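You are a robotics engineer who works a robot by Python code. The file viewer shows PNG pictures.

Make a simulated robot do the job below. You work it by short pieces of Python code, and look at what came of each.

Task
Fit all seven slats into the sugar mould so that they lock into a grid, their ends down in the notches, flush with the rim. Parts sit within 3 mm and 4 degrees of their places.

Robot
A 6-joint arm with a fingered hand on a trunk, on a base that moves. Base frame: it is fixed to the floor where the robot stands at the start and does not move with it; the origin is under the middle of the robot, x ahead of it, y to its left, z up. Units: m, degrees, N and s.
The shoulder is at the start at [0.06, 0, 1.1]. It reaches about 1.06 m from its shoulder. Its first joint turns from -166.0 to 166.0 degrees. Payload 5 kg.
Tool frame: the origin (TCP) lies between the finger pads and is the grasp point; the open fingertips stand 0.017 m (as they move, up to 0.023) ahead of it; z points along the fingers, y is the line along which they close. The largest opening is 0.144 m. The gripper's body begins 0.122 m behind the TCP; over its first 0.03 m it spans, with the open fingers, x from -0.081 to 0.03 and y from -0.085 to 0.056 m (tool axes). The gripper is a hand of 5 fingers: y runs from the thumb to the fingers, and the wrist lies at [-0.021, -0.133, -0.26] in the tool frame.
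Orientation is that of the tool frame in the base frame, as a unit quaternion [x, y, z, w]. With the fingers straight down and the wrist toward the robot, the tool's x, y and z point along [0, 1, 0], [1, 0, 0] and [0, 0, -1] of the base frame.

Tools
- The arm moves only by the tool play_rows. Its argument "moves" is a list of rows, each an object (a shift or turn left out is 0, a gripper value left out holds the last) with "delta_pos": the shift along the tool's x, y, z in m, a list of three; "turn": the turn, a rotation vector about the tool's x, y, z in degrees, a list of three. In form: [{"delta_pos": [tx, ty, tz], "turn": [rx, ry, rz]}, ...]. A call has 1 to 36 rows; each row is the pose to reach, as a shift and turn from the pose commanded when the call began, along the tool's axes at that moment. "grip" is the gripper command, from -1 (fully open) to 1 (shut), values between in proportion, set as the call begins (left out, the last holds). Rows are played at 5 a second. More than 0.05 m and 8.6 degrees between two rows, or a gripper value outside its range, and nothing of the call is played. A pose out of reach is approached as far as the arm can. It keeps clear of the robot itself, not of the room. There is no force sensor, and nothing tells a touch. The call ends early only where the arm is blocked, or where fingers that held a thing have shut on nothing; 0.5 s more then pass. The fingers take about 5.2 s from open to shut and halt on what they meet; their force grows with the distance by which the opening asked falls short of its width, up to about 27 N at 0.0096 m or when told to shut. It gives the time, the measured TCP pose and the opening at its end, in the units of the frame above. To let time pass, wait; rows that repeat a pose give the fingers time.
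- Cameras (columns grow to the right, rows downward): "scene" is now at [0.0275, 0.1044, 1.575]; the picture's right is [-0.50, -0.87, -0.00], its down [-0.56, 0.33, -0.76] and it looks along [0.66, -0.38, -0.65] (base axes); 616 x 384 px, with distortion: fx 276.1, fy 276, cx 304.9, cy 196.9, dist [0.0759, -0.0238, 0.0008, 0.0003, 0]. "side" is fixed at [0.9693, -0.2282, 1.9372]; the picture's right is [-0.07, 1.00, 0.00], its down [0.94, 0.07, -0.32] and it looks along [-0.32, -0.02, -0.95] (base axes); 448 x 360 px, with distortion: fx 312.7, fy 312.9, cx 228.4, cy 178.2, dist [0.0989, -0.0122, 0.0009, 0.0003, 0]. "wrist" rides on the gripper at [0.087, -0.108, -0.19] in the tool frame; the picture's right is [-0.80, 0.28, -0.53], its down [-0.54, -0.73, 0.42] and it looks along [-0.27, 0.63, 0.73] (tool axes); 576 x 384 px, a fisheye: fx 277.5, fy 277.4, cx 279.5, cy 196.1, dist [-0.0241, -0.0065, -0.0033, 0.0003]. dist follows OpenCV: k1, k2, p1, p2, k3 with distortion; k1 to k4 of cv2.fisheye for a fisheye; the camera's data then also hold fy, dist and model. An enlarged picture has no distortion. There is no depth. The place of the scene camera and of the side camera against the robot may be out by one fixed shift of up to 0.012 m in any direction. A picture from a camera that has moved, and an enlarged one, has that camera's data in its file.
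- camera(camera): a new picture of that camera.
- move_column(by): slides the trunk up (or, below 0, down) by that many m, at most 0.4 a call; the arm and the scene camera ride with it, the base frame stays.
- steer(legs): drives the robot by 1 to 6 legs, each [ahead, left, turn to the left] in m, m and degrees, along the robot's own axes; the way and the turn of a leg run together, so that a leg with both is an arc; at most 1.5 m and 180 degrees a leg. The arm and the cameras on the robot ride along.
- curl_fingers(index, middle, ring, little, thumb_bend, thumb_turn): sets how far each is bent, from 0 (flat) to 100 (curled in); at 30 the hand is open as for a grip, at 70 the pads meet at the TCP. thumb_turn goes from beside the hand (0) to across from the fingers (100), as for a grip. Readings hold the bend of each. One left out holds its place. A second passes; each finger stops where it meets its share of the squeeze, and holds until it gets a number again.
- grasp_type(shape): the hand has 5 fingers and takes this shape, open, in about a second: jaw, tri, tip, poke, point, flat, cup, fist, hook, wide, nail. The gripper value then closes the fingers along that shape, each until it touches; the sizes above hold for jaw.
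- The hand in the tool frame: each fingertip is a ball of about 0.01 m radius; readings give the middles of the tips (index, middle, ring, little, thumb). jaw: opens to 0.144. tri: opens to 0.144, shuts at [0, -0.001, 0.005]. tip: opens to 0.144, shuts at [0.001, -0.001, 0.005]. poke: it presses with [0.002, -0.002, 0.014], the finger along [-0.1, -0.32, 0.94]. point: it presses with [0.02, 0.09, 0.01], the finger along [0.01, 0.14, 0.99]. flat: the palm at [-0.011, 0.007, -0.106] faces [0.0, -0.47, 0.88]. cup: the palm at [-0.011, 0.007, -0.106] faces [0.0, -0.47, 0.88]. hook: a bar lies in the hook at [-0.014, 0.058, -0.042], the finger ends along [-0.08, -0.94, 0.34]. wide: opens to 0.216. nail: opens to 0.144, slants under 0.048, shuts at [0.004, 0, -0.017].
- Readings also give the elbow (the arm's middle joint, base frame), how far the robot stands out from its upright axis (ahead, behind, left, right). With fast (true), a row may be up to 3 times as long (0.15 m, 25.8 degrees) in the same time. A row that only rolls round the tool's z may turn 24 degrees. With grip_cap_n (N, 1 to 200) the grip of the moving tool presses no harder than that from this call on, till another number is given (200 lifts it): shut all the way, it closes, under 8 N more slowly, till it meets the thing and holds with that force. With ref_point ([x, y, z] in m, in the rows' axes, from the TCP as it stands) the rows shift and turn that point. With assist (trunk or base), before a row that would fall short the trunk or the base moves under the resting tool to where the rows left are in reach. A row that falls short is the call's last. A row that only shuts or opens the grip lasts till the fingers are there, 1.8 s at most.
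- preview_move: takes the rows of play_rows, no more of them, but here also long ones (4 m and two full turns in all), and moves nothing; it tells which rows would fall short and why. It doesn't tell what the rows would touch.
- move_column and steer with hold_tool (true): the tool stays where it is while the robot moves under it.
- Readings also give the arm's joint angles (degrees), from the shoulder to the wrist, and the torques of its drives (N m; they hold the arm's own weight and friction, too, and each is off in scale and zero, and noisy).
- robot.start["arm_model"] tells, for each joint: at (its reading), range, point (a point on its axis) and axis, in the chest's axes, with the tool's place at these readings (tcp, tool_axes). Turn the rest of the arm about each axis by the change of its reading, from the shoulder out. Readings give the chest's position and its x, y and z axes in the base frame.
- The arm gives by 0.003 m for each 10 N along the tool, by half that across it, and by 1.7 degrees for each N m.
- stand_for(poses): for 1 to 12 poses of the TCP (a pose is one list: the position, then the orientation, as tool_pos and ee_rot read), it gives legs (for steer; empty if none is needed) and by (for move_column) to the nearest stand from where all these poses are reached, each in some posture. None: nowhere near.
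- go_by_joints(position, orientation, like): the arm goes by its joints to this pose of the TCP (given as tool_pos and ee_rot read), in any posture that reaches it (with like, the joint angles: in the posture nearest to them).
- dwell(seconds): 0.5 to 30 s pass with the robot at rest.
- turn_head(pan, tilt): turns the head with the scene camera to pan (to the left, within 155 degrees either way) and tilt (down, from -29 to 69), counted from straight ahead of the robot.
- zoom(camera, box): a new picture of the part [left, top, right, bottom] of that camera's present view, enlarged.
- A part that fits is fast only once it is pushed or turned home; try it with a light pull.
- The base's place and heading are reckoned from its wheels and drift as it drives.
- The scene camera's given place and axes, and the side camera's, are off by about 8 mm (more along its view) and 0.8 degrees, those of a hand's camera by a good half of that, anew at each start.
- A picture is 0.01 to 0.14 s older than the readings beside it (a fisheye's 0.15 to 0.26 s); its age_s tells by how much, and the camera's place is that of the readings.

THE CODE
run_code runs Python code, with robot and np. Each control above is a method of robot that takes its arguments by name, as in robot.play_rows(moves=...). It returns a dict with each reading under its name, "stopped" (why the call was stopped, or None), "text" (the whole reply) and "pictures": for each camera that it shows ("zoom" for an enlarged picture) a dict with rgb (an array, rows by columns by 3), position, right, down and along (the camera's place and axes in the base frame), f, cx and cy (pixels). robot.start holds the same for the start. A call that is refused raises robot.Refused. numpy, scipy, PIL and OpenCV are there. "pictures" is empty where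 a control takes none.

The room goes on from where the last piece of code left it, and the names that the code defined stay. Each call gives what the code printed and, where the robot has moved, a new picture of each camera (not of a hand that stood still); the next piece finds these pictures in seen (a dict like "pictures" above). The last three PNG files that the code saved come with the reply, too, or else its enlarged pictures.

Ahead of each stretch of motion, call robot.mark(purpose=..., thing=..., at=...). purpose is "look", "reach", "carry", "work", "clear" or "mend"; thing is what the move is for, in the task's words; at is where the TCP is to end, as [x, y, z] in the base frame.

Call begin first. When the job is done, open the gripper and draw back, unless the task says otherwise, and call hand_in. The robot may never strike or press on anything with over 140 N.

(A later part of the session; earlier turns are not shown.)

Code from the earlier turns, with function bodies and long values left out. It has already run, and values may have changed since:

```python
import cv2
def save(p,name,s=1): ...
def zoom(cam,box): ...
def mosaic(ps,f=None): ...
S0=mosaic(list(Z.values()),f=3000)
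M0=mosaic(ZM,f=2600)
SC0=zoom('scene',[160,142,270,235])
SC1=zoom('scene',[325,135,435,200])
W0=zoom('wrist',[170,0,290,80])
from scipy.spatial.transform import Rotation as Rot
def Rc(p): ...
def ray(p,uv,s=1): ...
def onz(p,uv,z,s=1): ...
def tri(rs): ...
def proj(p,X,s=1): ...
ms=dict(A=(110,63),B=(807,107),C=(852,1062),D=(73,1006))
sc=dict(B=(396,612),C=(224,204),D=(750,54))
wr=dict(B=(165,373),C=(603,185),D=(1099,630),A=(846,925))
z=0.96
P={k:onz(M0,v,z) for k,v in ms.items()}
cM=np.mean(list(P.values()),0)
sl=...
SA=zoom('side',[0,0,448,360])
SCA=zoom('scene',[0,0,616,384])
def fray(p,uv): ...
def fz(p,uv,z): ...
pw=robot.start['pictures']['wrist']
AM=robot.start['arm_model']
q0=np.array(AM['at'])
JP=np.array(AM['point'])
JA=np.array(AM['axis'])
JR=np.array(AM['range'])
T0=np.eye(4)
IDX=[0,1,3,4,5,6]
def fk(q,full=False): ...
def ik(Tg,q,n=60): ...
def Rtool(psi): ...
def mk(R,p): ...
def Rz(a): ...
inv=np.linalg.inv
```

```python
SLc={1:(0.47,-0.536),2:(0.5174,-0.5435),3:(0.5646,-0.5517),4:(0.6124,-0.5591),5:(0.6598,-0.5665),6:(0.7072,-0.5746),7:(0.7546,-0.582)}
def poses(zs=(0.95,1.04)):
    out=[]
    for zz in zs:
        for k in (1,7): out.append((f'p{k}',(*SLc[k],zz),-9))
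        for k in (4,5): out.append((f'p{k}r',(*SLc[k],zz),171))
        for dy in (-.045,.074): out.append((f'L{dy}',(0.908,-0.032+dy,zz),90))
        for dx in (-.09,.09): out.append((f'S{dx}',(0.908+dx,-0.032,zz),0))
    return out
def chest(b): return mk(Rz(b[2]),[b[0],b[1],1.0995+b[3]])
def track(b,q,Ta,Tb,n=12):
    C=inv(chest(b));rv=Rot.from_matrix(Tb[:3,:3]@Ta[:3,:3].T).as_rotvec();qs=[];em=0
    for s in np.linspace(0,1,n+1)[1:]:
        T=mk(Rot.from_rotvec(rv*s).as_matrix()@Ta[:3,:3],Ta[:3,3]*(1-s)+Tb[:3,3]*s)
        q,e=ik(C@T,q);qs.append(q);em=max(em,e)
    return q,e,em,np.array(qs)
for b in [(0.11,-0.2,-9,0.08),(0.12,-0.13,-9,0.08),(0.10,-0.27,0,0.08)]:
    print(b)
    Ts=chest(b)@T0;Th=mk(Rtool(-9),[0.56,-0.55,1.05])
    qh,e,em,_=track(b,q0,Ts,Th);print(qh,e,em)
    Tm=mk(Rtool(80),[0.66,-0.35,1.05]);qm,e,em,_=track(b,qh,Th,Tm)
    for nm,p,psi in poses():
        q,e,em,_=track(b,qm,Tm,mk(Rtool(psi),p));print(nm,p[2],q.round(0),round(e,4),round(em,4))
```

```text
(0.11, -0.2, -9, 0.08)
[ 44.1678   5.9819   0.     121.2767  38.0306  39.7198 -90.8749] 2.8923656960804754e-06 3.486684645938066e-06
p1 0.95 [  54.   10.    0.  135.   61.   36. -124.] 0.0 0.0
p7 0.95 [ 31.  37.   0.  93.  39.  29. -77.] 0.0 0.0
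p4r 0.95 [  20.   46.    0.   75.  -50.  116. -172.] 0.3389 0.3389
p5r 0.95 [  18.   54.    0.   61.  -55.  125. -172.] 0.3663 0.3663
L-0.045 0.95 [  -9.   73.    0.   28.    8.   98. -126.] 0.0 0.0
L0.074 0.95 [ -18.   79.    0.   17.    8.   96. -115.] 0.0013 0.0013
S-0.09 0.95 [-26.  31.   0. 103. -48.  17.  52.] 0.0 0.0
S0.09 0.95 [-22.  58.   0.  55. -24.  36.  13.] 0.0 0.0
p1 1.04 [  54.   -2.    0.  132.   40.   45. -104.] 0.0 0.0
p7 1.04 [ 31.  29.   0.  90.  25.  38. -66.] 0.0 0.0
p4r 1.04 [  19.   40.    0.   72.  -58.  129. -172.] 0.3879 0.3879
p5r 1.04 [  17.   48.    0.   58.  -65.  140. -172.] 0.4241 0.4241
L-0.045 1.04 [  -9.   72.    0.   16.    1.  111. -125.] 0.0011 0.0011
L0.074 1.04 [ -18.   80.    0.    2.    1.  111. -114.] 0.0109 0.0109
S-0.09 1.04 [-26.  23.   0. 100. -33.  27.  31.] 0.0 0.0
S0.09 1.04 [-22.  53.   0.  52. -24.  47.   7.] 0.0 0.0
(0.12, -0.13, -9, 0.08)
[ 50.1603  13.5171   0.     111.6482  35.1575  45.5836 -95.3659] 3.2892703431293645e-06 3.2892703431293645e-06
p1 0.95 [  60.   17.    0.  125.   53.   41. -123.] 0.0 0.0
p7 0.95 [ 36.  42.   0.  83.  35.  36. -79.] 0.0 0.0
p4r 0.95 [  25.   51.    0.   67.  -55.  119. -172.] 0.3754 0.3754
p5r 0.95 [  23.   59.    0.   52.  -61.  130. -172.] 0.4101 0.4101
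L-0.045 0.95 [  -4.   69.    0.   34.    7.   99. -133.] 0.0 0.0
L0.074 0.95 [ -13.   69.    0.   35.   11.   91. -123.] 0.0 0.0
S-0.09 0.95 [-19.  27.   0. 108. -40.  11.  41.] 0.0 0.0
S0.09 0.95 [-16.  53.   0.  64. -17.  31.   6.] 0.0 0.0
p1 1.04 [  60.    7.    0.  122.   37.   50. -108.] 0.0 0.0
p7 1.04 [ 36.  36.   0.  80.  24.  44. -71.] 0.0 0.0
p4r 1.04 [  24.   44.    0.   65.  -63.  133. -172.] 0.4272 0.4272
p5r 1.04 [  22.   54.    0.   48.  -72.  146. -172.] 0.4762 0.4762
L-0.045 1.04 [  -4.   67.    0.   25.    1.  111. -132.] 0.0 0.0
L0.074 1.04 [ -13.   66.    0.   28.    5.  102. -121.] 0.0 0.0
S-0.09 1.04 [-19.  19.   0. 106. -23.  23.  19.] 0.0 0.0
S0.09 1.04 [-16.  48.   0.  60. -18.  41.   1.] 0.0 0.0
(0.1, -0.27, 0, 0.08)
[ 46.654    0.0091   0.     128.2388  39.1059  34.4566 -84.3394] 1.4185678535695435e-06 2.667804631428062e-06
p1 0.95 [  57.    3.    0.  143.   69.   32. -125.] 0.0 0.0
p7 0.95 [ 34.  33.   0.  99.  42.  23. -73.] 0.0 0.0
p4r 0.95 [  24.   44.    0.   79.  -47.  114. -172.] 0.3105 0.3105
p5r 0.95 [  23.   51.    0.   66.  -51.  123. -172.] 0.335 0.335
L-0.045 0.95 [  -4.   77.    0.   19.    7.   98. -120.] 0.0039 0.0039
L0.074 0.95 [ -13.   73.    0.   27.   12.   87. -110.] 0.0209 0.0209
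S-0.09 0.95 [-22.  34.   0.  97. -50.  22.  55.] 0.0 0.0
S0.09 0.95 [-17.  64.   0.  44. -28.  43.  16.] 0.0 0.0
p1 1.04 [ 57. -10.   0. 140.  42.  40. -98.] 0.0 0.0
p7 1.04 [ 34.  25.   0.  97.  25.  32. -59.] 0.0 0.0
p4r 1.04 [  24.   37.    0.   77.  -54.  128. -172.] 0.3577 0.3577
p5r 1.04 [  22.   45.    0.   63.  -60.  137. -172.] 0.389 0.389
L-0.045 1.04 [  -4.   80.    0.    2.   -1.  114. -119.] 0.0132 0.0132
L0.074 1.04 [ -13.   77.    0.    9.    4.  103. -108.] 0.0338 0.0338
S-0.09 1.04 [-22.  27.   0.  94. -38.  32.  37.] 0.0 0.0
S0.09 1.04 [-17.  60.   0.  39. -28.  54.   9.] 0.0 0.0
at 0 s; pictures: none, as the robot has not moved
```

```python
def sv(q):
    T,pts,axs=fk(q,True);J=np.r_[np.cross(axs,T[:3,3]-pts).T,0.3*axs.T];return np.linalg.svd(J)[1][-1]
def trackpsi(b,q,pa,psa,pb,psb,n=16):
    C=inv(chest(b));em=0;sm=9
    for s in np.linspace(0,1,n+1)[1:]:
        q,e=ik(C@mk(Rtool(psa+(psb-psa)*s),np.array(pa)*(1-s)+np.array(pb)*s),q);em=max(em,e);sm=min(sm,sv(q))
    return q,e,em,sm
for b in [(0.125,-0.12,-9,0.0),(0.125,-0.12,-9,0.04),(0.135,-0.07,-9,0.04),(0.15,0.0,0,0.04)]:
    print(b)
    Ts=chest(b)@T0;ph=[0.6,-0.5,1.05]
    qh,e,em,sm=trackpsi(b,q0,Ts[:3,3],0,ph,-9)
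    for nm,p,psi in poses()+[('Lneg',(0.908,-0.077,1.03),-90),('Lneg',(0.908,0.042,1.03),-90)]:
        if psi==171:psi=-189
        q,e,em,sm=trackpsi(b,qh,ph,-9,p,psi);print(nm,p[2],q.round(0),round(e,4),round(em,4),round(sm,3),round(sv(q),3))
```

```text
(0.125, -0.12, -9, 0.0)
p1 0.95 [  61.    9.    0.  121.   38.   49. -110.] 0.0 0.0 0.096 0.097
p7 0.95 [ 37.  37.   0.  80.  25.  44. -73.] 0.0 0.0 0.081 0.081
p4r 0.95 [ 28.  52.   0.  54. -68. 136. 101.] 0.0 0.0 0.05 0.05
p5r 0.95 [ 27.  66.   0.  30. -90. 162.  78.] 0.0 0.0 0.013 0.013
L-0.045 0.95 [  -3.   65.    0.   31.    2.  108. -133.] 0.0 0.0 0.034 0.034
L0.074 0.95 [ -12.   63.    0.   34.    7.   99. -122.] 0.0 0.0 0.039 0.039
S-0.09 0.95 [-18.  19.   0. 107. -22.  21.  18.] 0.0 0.0 0.041 0.044
S0.09 0.95 [-15.  47.   0.  63. -17.  39.   1.] 0.0 0.0 0.059 0.077
p1 1.04 [  61.    2.    0.  115.   26.   60. -101.] 0.0 0.0 0.098 0.114
p7 1.04 [ 37.  33.   0.  74.  15.  55. -67.] 0.0 0.0 0.087 0.087
p4r 1.04 [ 28.  50.   0.  45. -90. 161.  77.] 0.0 0.0 0.022 0.022
p5r 1.04 [   8.  118.    0.    2. -132.  143. -172.] 0.6246 0.6398 0.018 0.018
L-0.045 1.04 [  -3.   73.    0.    4.   -9.  131. -134.] 0.0092 0.0092 0.014 0.014
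L0.074 1.04 [ -12.   68.    0.   13.   -2.  117. -121.] 0.0499 0.0499 0.002 0.002
S-0.09 1.04 [-18.  13.   0. 102. -19.  34.   8.] 0.0 0.0 0.061 0.07
S0.09 1.04 [-15.  44.   0.  55. -19.  51.  -4.] 0.0 0.0 0.069 0.069
Lneg 1.03 [-24.  56.   0.  36. -77. 120.  62.] 0.0 0.0 0.036 0.036
Lneg 1.03 [-32.  74.   0.   4. -93. 147.  45.] 0.0269 0.0269 0.011 0.011
(0.125, -0.12, -9, 0.04)
p1 0.95 [  61.   13.    0.  122.   44.   46. -116.] 0.0 0.0 0.087 0.089
p7 0.95 [ 37.  40.   0.  81.  29.  40. -76.] 0.0 0.0 0.075 0.075
p4r 0.95 [ 28.  54.   0.  56. -63. 129. 106.] 0.0 0.0 0.045 0.055
p5r 0.95 [ 27.  66.   0.  34. -77. 148.  91.] 0.0 0.0 0.023 0.023
L-0.045 0.95 [  -3.   66.    0.   35.    5.  103. -133.] 0.0 0.0 0.041 0.041
L0.074 0.95 [ -12.   64.    0.   37.    9.   94. -123.] 0.0 0.0 0.045 0.045
S-0.09 0.95 [-18.  23.   0. 109. -27.  15.  26.] 0.0 0.0 0.028 0.032
S0.09 0.95 [-15.  49.   0.  65. -17.  34.   3.] 0.0 0.0 0.047 0.074
p1 1.04 [  61.    5.    0.  118.   31.   55. -104.] 0.0 0.0 0.089 0.107
p7 1.04 [ 37.  34.   0.  77.  19.  50. -69.] 0.0 0.0 0.086 0.086
p4r 1.04 [ 28.  50.   0.  50. -77. 147.  90.] 0.0 0.0 0.038 0.038
p5r 1.04 [  18.  118.    0.    2. -116.  103. -172.] 0.5746 0.5746 0.019 0.019
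L-0.045 1.04 [  -3.   67.    0.   20.   -3.  118. -133.] 0.0 0.0 0.015 0.015
L0.074 1.04 [ -12.   64.    0.   25.    3.  108. -122.] 0.0 0.0 0.024 0.024
S-0.09 1.04 [-18.  15.   0. 105. -20.  28.  12.] 0.0 0.0 0.049 0.058
S0.09 1.04 [-15.  45.   0.  59. -18.  45.  -2.] 0.0 0.0 0.061 0.074
Lneg 1.03 [-24.  56.   0.  42. -73. 113.  69.] 0.0 0.0 0.045 0.045
Lneg 1.03 [-32.  74.   0.   9. -88. 140.  53.] 0.0201 0.0201 0.004 0.004
(0.135, -0.07, -9, 0.04)
p1 0.95 [  64.   19.    0.  114.   40.   49. -116.] 0.0 0.0 0.095 0.096
p7 0.95 [ 41.  45.   0.  73.  26.  46. -78.] 0.0 0.0 0.078 0.078
p4r 0.95 [ 32.  60.   0.  45. -70. 135.  98.] 0.0 0.0 0.041 0.041
p5r 0.95 [  30.   79.    0.   10. -100.  164.   65.] 0.0174 0.0174 0.001 0.001
L-0.045 0.95 [   1.   65.    0.   37.    3.  105. -138.] 0.0 0.0 0.044 0.044
L0.074 0.95 [  -8.   61.    0.   44.   10.   94. -128.] 0.0 0.0 0.055 0.055
S-0.09 0.95 [-12.  21.   0. 112. -13.  13.   9.] 0.0 0.0 0.027 0.028
S0.09 0.95 [-11.  47.   0.  69. -11.  32.  -4.] 0.0 0.0 0.05 0.072
p1 1.04 [  64.   11.    0.  110.   29.   59. -107.] 0.0 0.0 0.097 0.112
p7 1.04 [ 41.  40.   0.  68.  18.  55. -72.] 0.0 0.0 0.082 0.082
p4r 1.04 [ 32.  58.   0.  37. -89. 157.  76.] 0.0 0.0 0.02 0.02
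p5r 1.04 [  12.  118.    0.    2. -112.  117. -172.] 0.556 0.8794 0.018 0.018
L-0.045 1.04 [   1.   65.    0.   24.   -4.  119. -138.] 0.0 0.0 0.023 0.023
L0.074 1.04 [  -8.   59.    0.   35.    4.  106. -127.] 0.0 0.0 0.041 0.041
S-0.09 1.04 [-12.  13.   0. 108. -11.  26.   0.] 0.0 0.0 0.051 0.055
S0.09 1.04 [-11.  42.   0.  64. -13.  43.  -8.] 0.0 0.0 0.065 0.08
Lneg 1.03 [-20.  50.   0.  52. -69. 105.  73.] 0.0 0.0 0.05 0.059
Lneg 1.03 [-29.  60.   0.  35. -77. 122.  67.] 0.0 0.0 0.034 0.034
(0.15, 0.0, 0, 0.04)
p1 0.95 [  77.   29.    0.   99.   34.   56. -115.] 0.0 0.0 0.101 0.102
p7 0.95 [ 55.  55.   0.  55.  20.  57. -80.] 0.0 0.0 0.067 0.067
p4r 0.95 [  46.   83.    0.    2. -103.  164.   57.] 0.0147 0.0147 0.008 0.008
p5r 0.95 [ 44.  74.   0.  19. -66. 137.  96.] 0.0806 0.0806 0.01 0.01
L-0.045 0.95 [  16.   66.    0.   35.   -1.  111. -145.] 0.0 0.0 0.04 0.04
L0.074 0.95 [   7.   58.    0.   49.    8.   97. -135.] 0.0 0.0 0.062 0.062
S-0.09 0.95 [  6.  19.   0. 114.  18.  12. -29.] 0.0 0.0 0.026 0.026
S0.09 0.95 [  5.  44.   0.  73.  -1.  30. -17.] 0.0 0.0 0.056 0.068
p1 1.04 [  77.   22.    0.   95.   25.   65. -108.] 0.0 0.0 0.101 0.109
p7 1.04 [ 55.  51.   0.  48.  13.  67. -76.] 0.0 0.0 0.06 0.06
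p4r 1.04 [  45.   67.    0.   20. -116.  155.   46.] 0.1866 0.1866 0.002 0.009
p5r 1.04 [  44.   86.    0.    2. -110.  164.   46.] 0.1269 0.1269 0.008 0.008
L-0.045 1.04 [  16.   67.    0.   20.   -9.  128. -147.] 0.0 0.0 0.014 0.014
L0.074 1.04 [   7.   55.    0.   42.    2.  108. -134.] 0.0 0.0 0.051 0.051
S-0.09 1.04 [  6.  11.   0. 110.   4.  26. -21.] 0.0 0.0 0.054 0.054
S0.09 1.04 [  5.  39.   0.  69.  -6.  41. -18.] 0.0 0.0 0.072 0.085
Lneg 1.03 [ -5.  44.   0.  62. -66.  96.  75.] 0.0 0.0 0.054 0.073
Lneg 1.03 [-15.  48.   0.  55. -70. 107.  75.] 0.0 0.0 0.051 0.062
at 0 s; pictures: none, as the robot has not moved
```

```python
for b in [(0.138,-0.16,-9,0.078),(0.133,-0.19,-9,0.078),(0.128,-0.22,-9,0.078)]:
    print(b)
    Ts=chest(b)@T0;ph=[0.6,-0.5,1.05]
    qh,e,em,sm=trackpsi(b,q0,Ts[:3,3],0,ph,-9)
    for nm,p,psi in poses((0.95,1.025)):
        if nm in('p1','p7','p4r'):continue
        if psi==171:psi=-189
        q,e,em,sm=trackpsi(b,qh,ph,-9,p,psi);print(nm,p[2],q.round(0),round(e,4),round(em,4),round(sm,3),round(sv(q),3))
def quat(R): return Rot.from_matrix(R).as_quat()
r=robot.stand_for(poses=[[float(x) for x in list(p)+list(quat(Rtool(psi)))] for nm,p,psi in poses((0.95,1.025)) if nm not in ('p7','p4r')]);print(r['text'])
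save(zoom('wrist',[100,120,340,370]),'w_cab.png',2)
```

```text
(0.138, -0.16, -9, 0.078)
p5r 0.95 [ 25.  59.   0.  53. -60. 127. 111.] 0.0 0.0 0.03 0.053
L-0.045 0.95 [  -6.   63.    0.   46.   11.   92. -131.] 0.0 0.0 0.058 0.058
L0.074 0.95 [ -15.   63.    0.   45.   14.   85. -121.] 0.0 0.0 0.056 0.056
S-0.09 0.95 [-22.  26.   0. 111. -50.  13.  54.] 0.0 0.0 0.014 0.025
S0.09 0.95 [-19.  51.   0.  68. -21.  30.  13.] 0.0 0.0 0.031 0.064
p5r 1.025 [ 25.  54.   0.  50. -69. 140. 101.] 0.0 0.0 0.034 0.043
L-0.045 1.025 [  -6.   59.    0.   43.    7.  100. -130.] 0.0 0.0 0.053 0.053
L0.074 1.025 [ -15.   60.    0.   41.   10.   93. -119.] 0.0 0.0 0.05 0.05
S-0.09 1.025 [-22.  18.   0. 108. -31.  21.  30.] 0.0 0.0 0.031 0.045
S0.09 1.025 [-19.  46.   0.  65. -21.  38.   7.] 0.0 0.0 0.042 0.077
(0.133, -0.19, -9, 0.078)
p5r 0.95 [ 22.  56.   0.  58. -57. 125. 116.] 0.0 0.0 0.029 0.06
L-0.045 0.95 [  -8.   64.    0.   44.   11.   91. -129.] 0.0 0.0 0.055 0.055
L0.074 0.95 [ -17.   66.    0.   40.   14.   86. -118.] 0.0 0.0 0.048 0.048
S-0.09 0.95 [-26.  27.   0. 108. -52.  15.  57.] 0.0 0.0 0.015 0.03
S0.09 0.95 [-21.  53.   0.  65. -24.  32.  16.] 0.0 0.0 0.03 0.066
p5r 1.025 [ 22.  52.   0.  55. -66. 137. 106.] 0.0 0.0 0.034 0.05
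L-0.045 1.025 [  -8.   60.    0.   40.    7.   99. -127.] 0.0 0.0 0.049 0.049
L0.074 1.025 [ -17.   63.    0.   35.    9.   94. -116.] 0.0 0.0 0.041 0.041
S-0.09 1.025 [-26.  20.   0. 106. -35.  24.  35.] 0.0 0.0 0.031 0.049
S0.09 1.025 [-21.  48.   0.  62. -23.  40.  10.] 0.0 0.0 0.04 0.074
(0.128, -0.22, -9, 0.078)
p5r 0.95 [ 20.  54.   0.  62. -55. 123. 119.] 0.0 0.0 0.03 0.065
L-0.045 0.95 [ -10.   65.    0.   41.   12.   91. -126.] 0.0 0.0 0.051 0.051
L0.074 0.95 [ -20.   70.    0.   33.   13.   87. -115.] 0.0 0.0 0.037 0.037
S-0.09 0.95 [-28.  29.   0. 105. -53.  18.  59.] 0.0 0.0 0.017 0.035
S0.09 0.95 [-24.  55.   0.  60. -27.  35.  18.] 0.0 0.0 0.028 0.067
p5r 1.025 [ 20.  49.   0.  59. -63. 135. 110.] 0.0 0.0 0.034 0.055
L-0.045 1.025 [ -10.   62.    0.   37.    7.   99. -124.] 0.0 0.0 0.044 0.044
L0.074 1.025 [ -20.   68.    0.   26.    8.   97. -113.] 0.0 0.0 0.026 0.026
S-0.09 1.025 [-28.  22.   0. 103. -38.  26.  39.] 0.0 0.0 0.031 0.053
S0.09 1.025 [-24.  50.   0.  58. -26.  43.  12.] 0.0 0.0 0.038 0.07
legs: None
by: None
at 0 s; pictures: scene, wrist, side, w_cab.png
```

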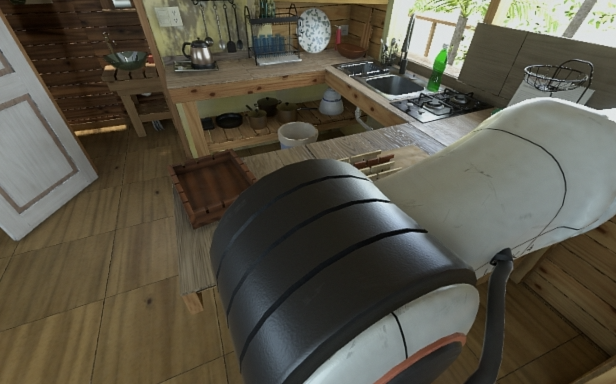

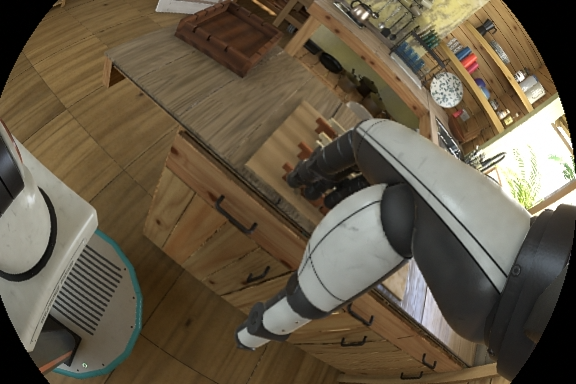

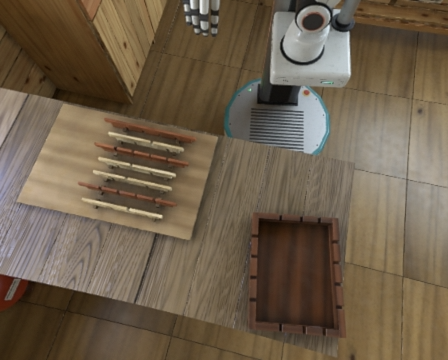

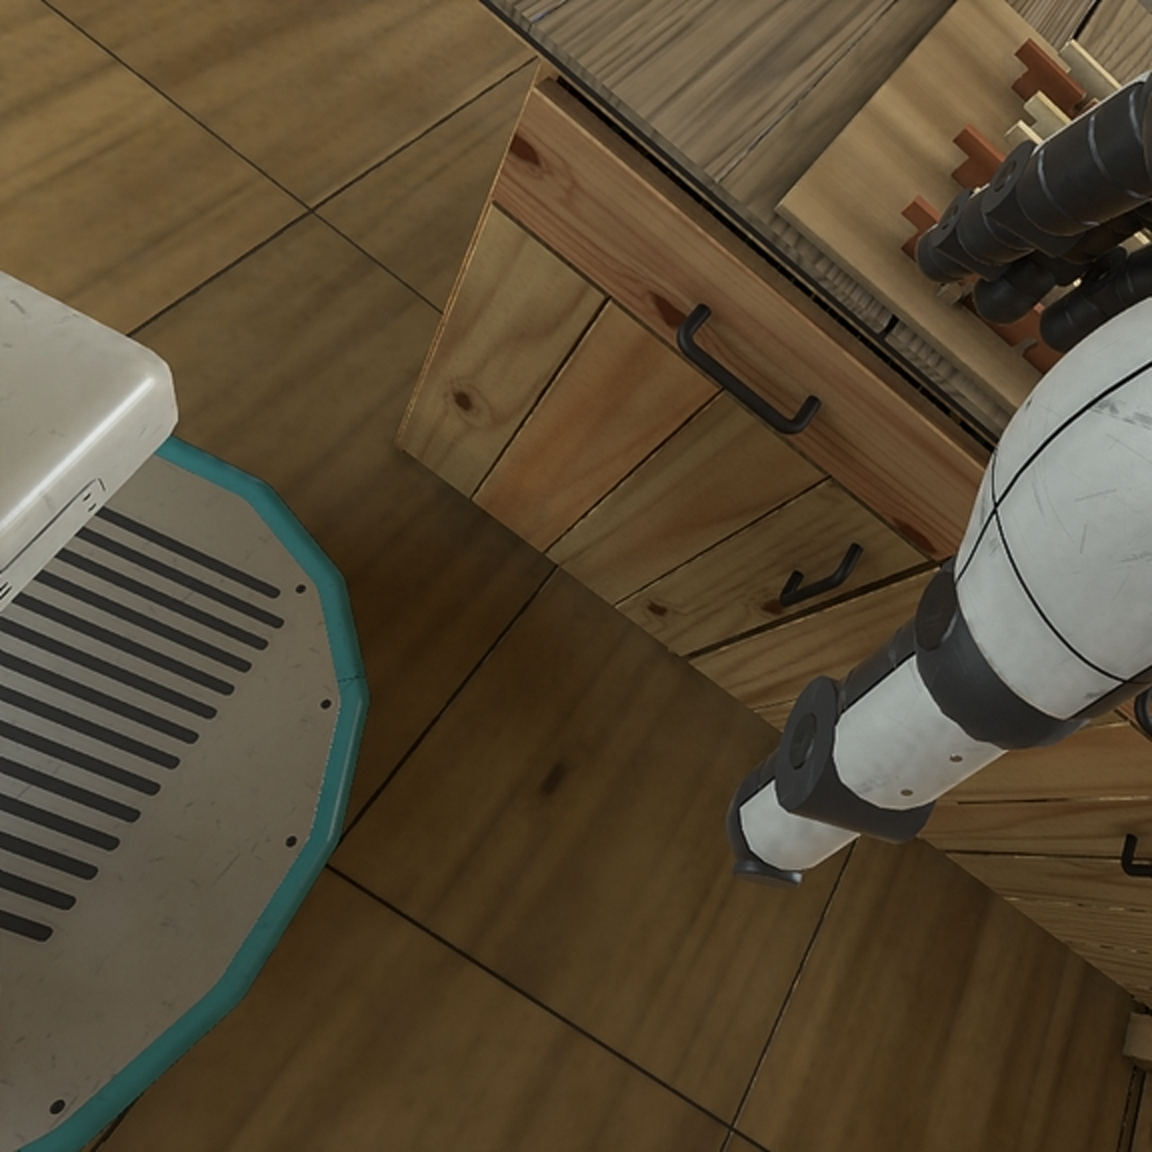

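```python
robot.mark(purpose='reach',thing='long slat with slots up',at=[0.565,-0.552,0.95])
r=robot.steer(legs=[[0.128,-0.195,0]]);print(r['text'])
r=robot.move_column(by=0.06);print(r['text'])
r=robot.grasp_type(shape='tri');print(r['text'])
last=r
```

```text
time_s: 7.8
tool_pos: [0.289, -0.509, 1.1743]
ee_rot: [0.705, 0.709, 0.001, -0.001]
grip_width: 0.1438
shape: jaw
bend: [30.0, 30.0, 30.0, 30.0, 30.0, 97.0]
fingertips: [[0.0092, 0.0815, 0.0052], [-0.0156, 0.0818, 0.0051], [-0.0389, 0.0832, -0.0008], [-0.0609, 0.0798, -0.0255], [0.0006, -0.0826, 0.003]]
joint angles: [94.5, -16.7, 0.0, 114.3, 3.9, 104.8, -131.2]
joint torques: [-1.01, -16.47, 0.34, -17.63, 3.0, 1.05, 0.11]
elbow: [0.1851, -0.1244, 1.4491]
trunk travel left (down, up): [-0.509, 0.081]
robot x, y, heading: [0.1229, -0.1874, 0.5]
stands out: [0.319, 0.319, 0.319, 0.414]
chest position: [0.123, -0.1853, 1.1]
chest axes: [[1.0, 0.0058, 0.0003], [-0.0058, 1.0, 0.0002], [-0.0003, -0.0002, 1.0]]
head pan, tilt: [-30.1, 40.5]
stopped in leg 1: the robot was blocked; the commanded pose is now the measured one
time_s: 9.2
tool_pos: [0.289, -0.5114, 1.2316]
ee_rot: [0.705, 0.709, 0.001, -0.001]
grip_width: 0.1438
shape: jaw
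bend: [30.0, 30.0, 30.0, 30.0, 30.0, 97.0]
fingertips: [[0.0092, 0.0815, 0.0052], [-0.0156, 0.0818, 0.0051], [-0.0389, 0.0832, -0.0008], [-0.0609, 0.0798, -0.0255], [0.0006, -0.0826, 0.003]]
joint angles: [94.6, -16.7, 0.0, 114.5, 4.0, 104.7, -131.3]
joint torques: [-1.39, -16.47, 0.21, -17.75, 2.85, 1.1, 0.24]
elbow: [0.1861, -0.123, 1.5083]
trunk travel left (down, up): [-0.569, 0.021]
robot x, y, heading: [0.1231, -0.1877, 0.5]
stands out: [0.319, 0.319, 0.319, 0.414]
chest position: [0.1213, -0.1858, 1.1604]
chest axes: [[1.0, 0.0058, 0.0003], [-0.0058, 1.0, 0.0003], [-0.0003, -0.0003, 1.0]]
head pan, tilt: [-30.1, 40.5]
time_s: 10.1
tool_pos: [0.2893, -0.51, 1.233]
ee_rot: [0.705, 0.709, 0.0, 0.0]
grip_width: 0.1422
shape: tri
bend: [31.0, 30.0, 94.0, 92.0, 31.0, 97.0]
fingertips: [[0.0114, 0.0812, 0.0046], [-0.0128, 0.0814, 0.0061], [-0.0347, -0.01, -0.0757], [-0.0516, -0.0134, -0.0796], [0.0006, -0.0826, 0.003]]
joint angles: [94.6, -16.7, 0.0, 114.4, 4.0, 104.7, -131.2]
joint torques: [-1.07, -16.2, 0.67, -17.26, 2.94, 1.0, 0.08]
elbow: [0.1861, -0.123, 1.5083]
trunk travel left (down, up): [-0.569, 0.021]
robot x, y, heading: [0.1231, -0.1877, 0.5]
stands out: [0.319, 0.319, 0.319, 0.414]
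chest position: [0.1213, -0.1858, 1.1604]
chest axes: [[1.0, 0.0058, 0.0003], [-0.0058, 1.0, 0.0002], [-0.0003, -0.0002, 1.0]]
head pan, tilt: [-30.1, 40.5]
at 10 s; pictures: scene, wrist, side
```

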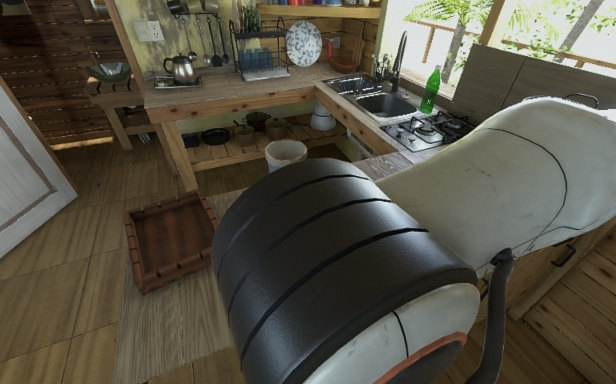

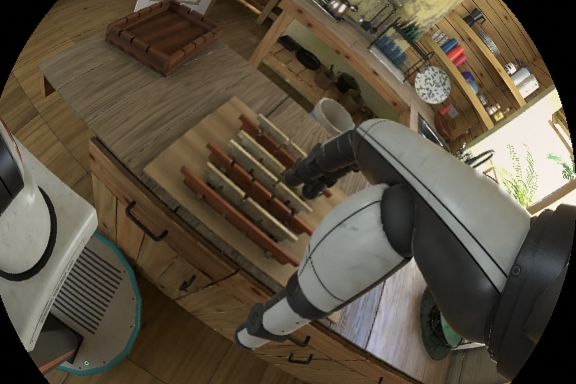

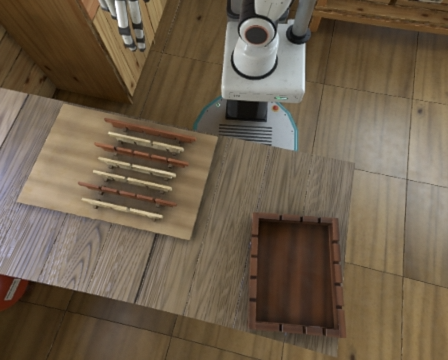

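```python
save(zoom('wrist',[40,130,260,380]),'w_cab.png',2)
save(zoom('side',[170,20,330,170]),'s_base.png',2)
```

```text
at 10 s; pictures: w_cab.png, s_base.png
```

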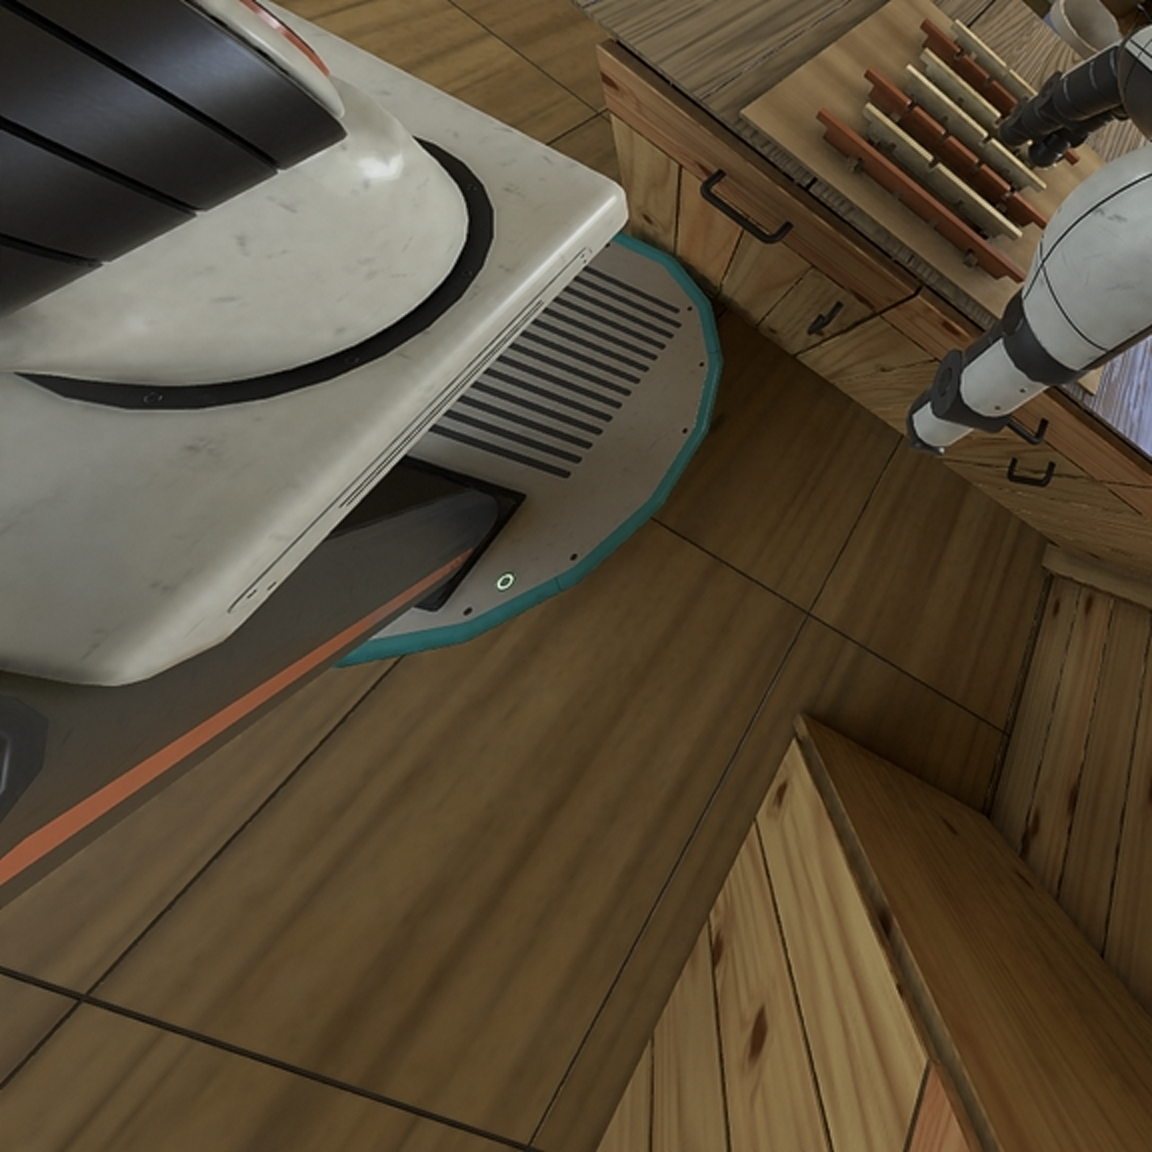

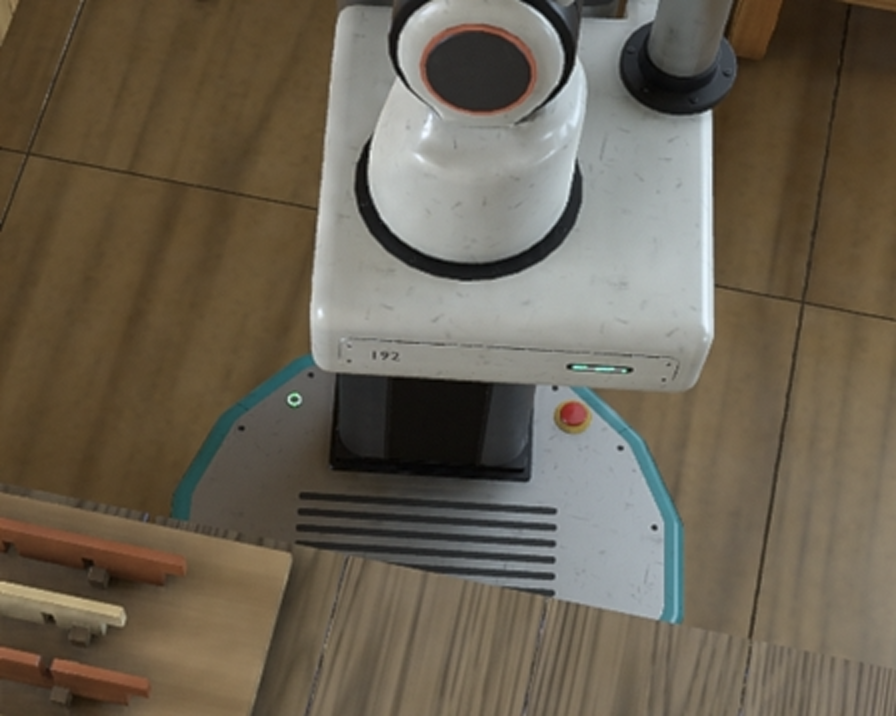

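```python
robot.mark(purpose='mend',thing='base clear of the cabinet',at=[0.281,-0.51,1.233])
r=robot.steer(legs=[[-0.008,0,0]]);print(r['text']);last=r
r=robot.zoom(camera='wrist',box=[170,100,340,270]);print(r.keys(),r['text'])
W1=r['pictures']['zoom'];save(W1,'w1.png',2);print({a:b for a,b in W1.items() if a!='rgb'})
print(repr(last['tool_pos']),repr(last['ee_rot']))
r=robot.camera(camera='wrist');print(r.keys(),r['text'])
```

```text
time_s: 10.9
tool_pos: [0.2802, -0.5104, 1.2341]
ee_rot: [0.705, 0.709, 0.001, -0.001]
grip_width: 0.1422
shape: tri
bend: [31.0, 30.0, 95.0, 96.0, 30.0, 97.0]
fingertips: [[0.0114, 0.0812, 0.0046], [-0.0128, 0.0814, 0.0061], [-0.0345, -0.0098, -0.0792], [-0.0516, -0.0118, -0.0879], [0.0006, -0.0826, 0.003]]
joint angles: [94.6, -16.7, 0.0, 114.4, 4.0, 104.7, -131.3]
joint torques: [-1.7, -15.5, 0.12, -17.32, 2.75, 0.87, 0.14]
elbow: [0.1808, -0.1229, 1.5094]
trunk travel left (down, up): [-0.569, 0.021]
robot x, y, heading: [0.1089, -0.1836, 0.3]
stands out: [0.319, 0.319, 0.319, 0.414]
chest position: [0.1131, -0.1863, 1.1608]
chest axes: [[1.0, 0.006, 0.0001], [-0.006, 1.0, 0.0003], [-0.0001, -0.0003, 1.0]]
head pan, tilt: [-30.1, 40.5]
dict_keys(['stopped', 'text', '3.07 times; it has an f, cx and cy of its own', 'pictures']) 3.07 times; it has an f, cx and cy of its own
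{'position': array([ 0.173 , -0.4248,  1.4227]), 'right': array([ 0.2881, -0.7946,  0.5345]), 'down': array([-0.7217, -0.547 , -0.4242]), 'along': array([ 0.6293, -0.2635, -0.7311]), 'f': 852.1, 'cx': 376.1, 'cy': 328.3, 'age_s': 0.19}
[0.2802, -0.5104, 1.2341] [0.705, 0.709, 0.001, -0.001]
dict_keys(['stopped', 'text', 'taken', 'pictures']) taken
at 11 s; pictures: scene, wrist, side, w1.png
```

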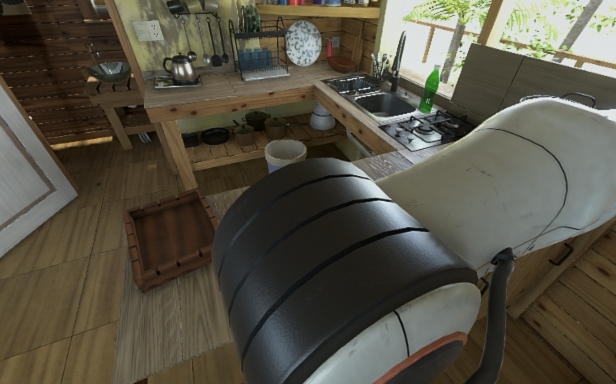

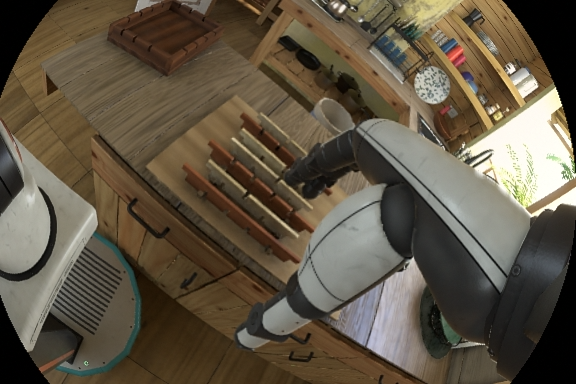

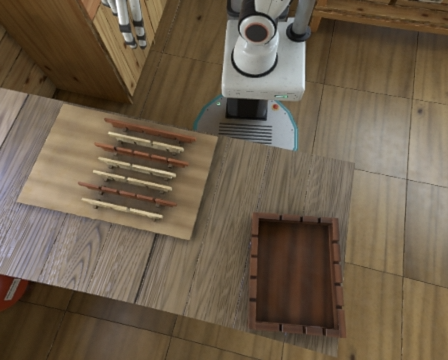

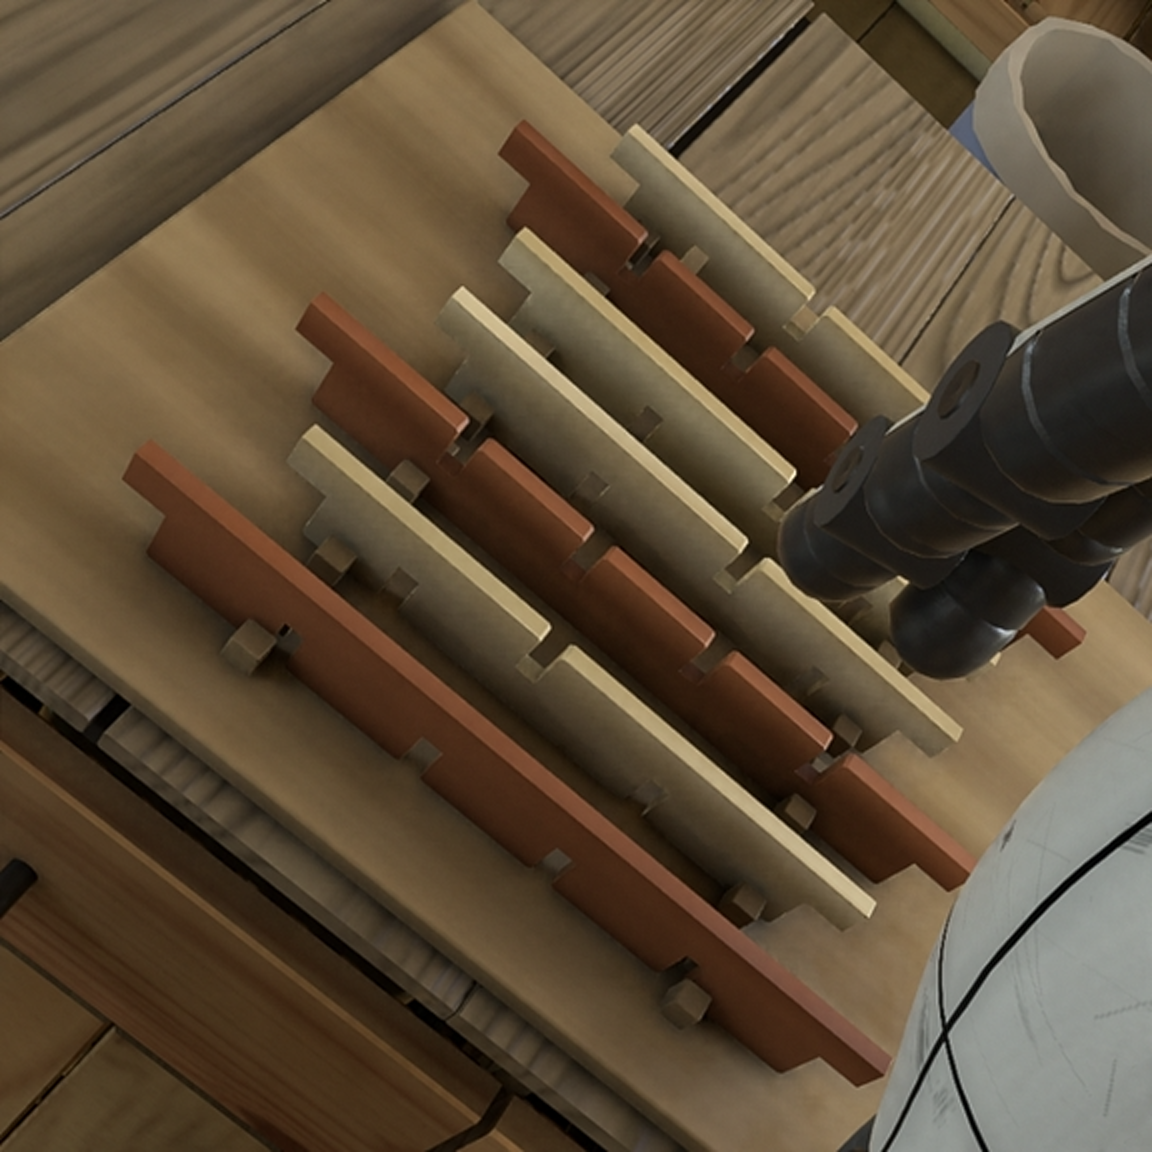

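```python
def Tread(r): return mk(Rot.from_quat(r['ee_rot']).as_matrix(),r['tool_pos'])
def tiles(cam,box,nx,ny,ov=0.08):
    l,t,r_,b=box;w=(r_-l)/nx;h=(b-t)/ny;out=[]
    Wd,Hd=dict(side=(448,360),scene=(616,384),wrist=(576,384))[cam]
    for j in range(ny):
        for i in range(nx):
            out.append(zoom(cam,[max(0,l+w*(i-ov)),max(0,t+h*(j-ov)),min(Wd,l+w*(i+1+ov)),min(Hd,t+h*(j+1+ov))]))
    return out
W1s=mosaic(tiles('wrist',[175,105,335,270],2,2),f=1700)
W1m=zoom('wrist',[102,0,228,80])
SC2=zoom('scene',[118,185,222,296])
save(W1s,'a.png');save(W1m,'b.png',2);save(SC2,'c.png',2)
R1=dict(last)
print(W1s['rgb'].shape,W1m['f'],SC2['f'])
```

```text
(1209, 1178, 3) 710.2 971.6
at 11 s; pictures: a.png, b.png, c.png
```

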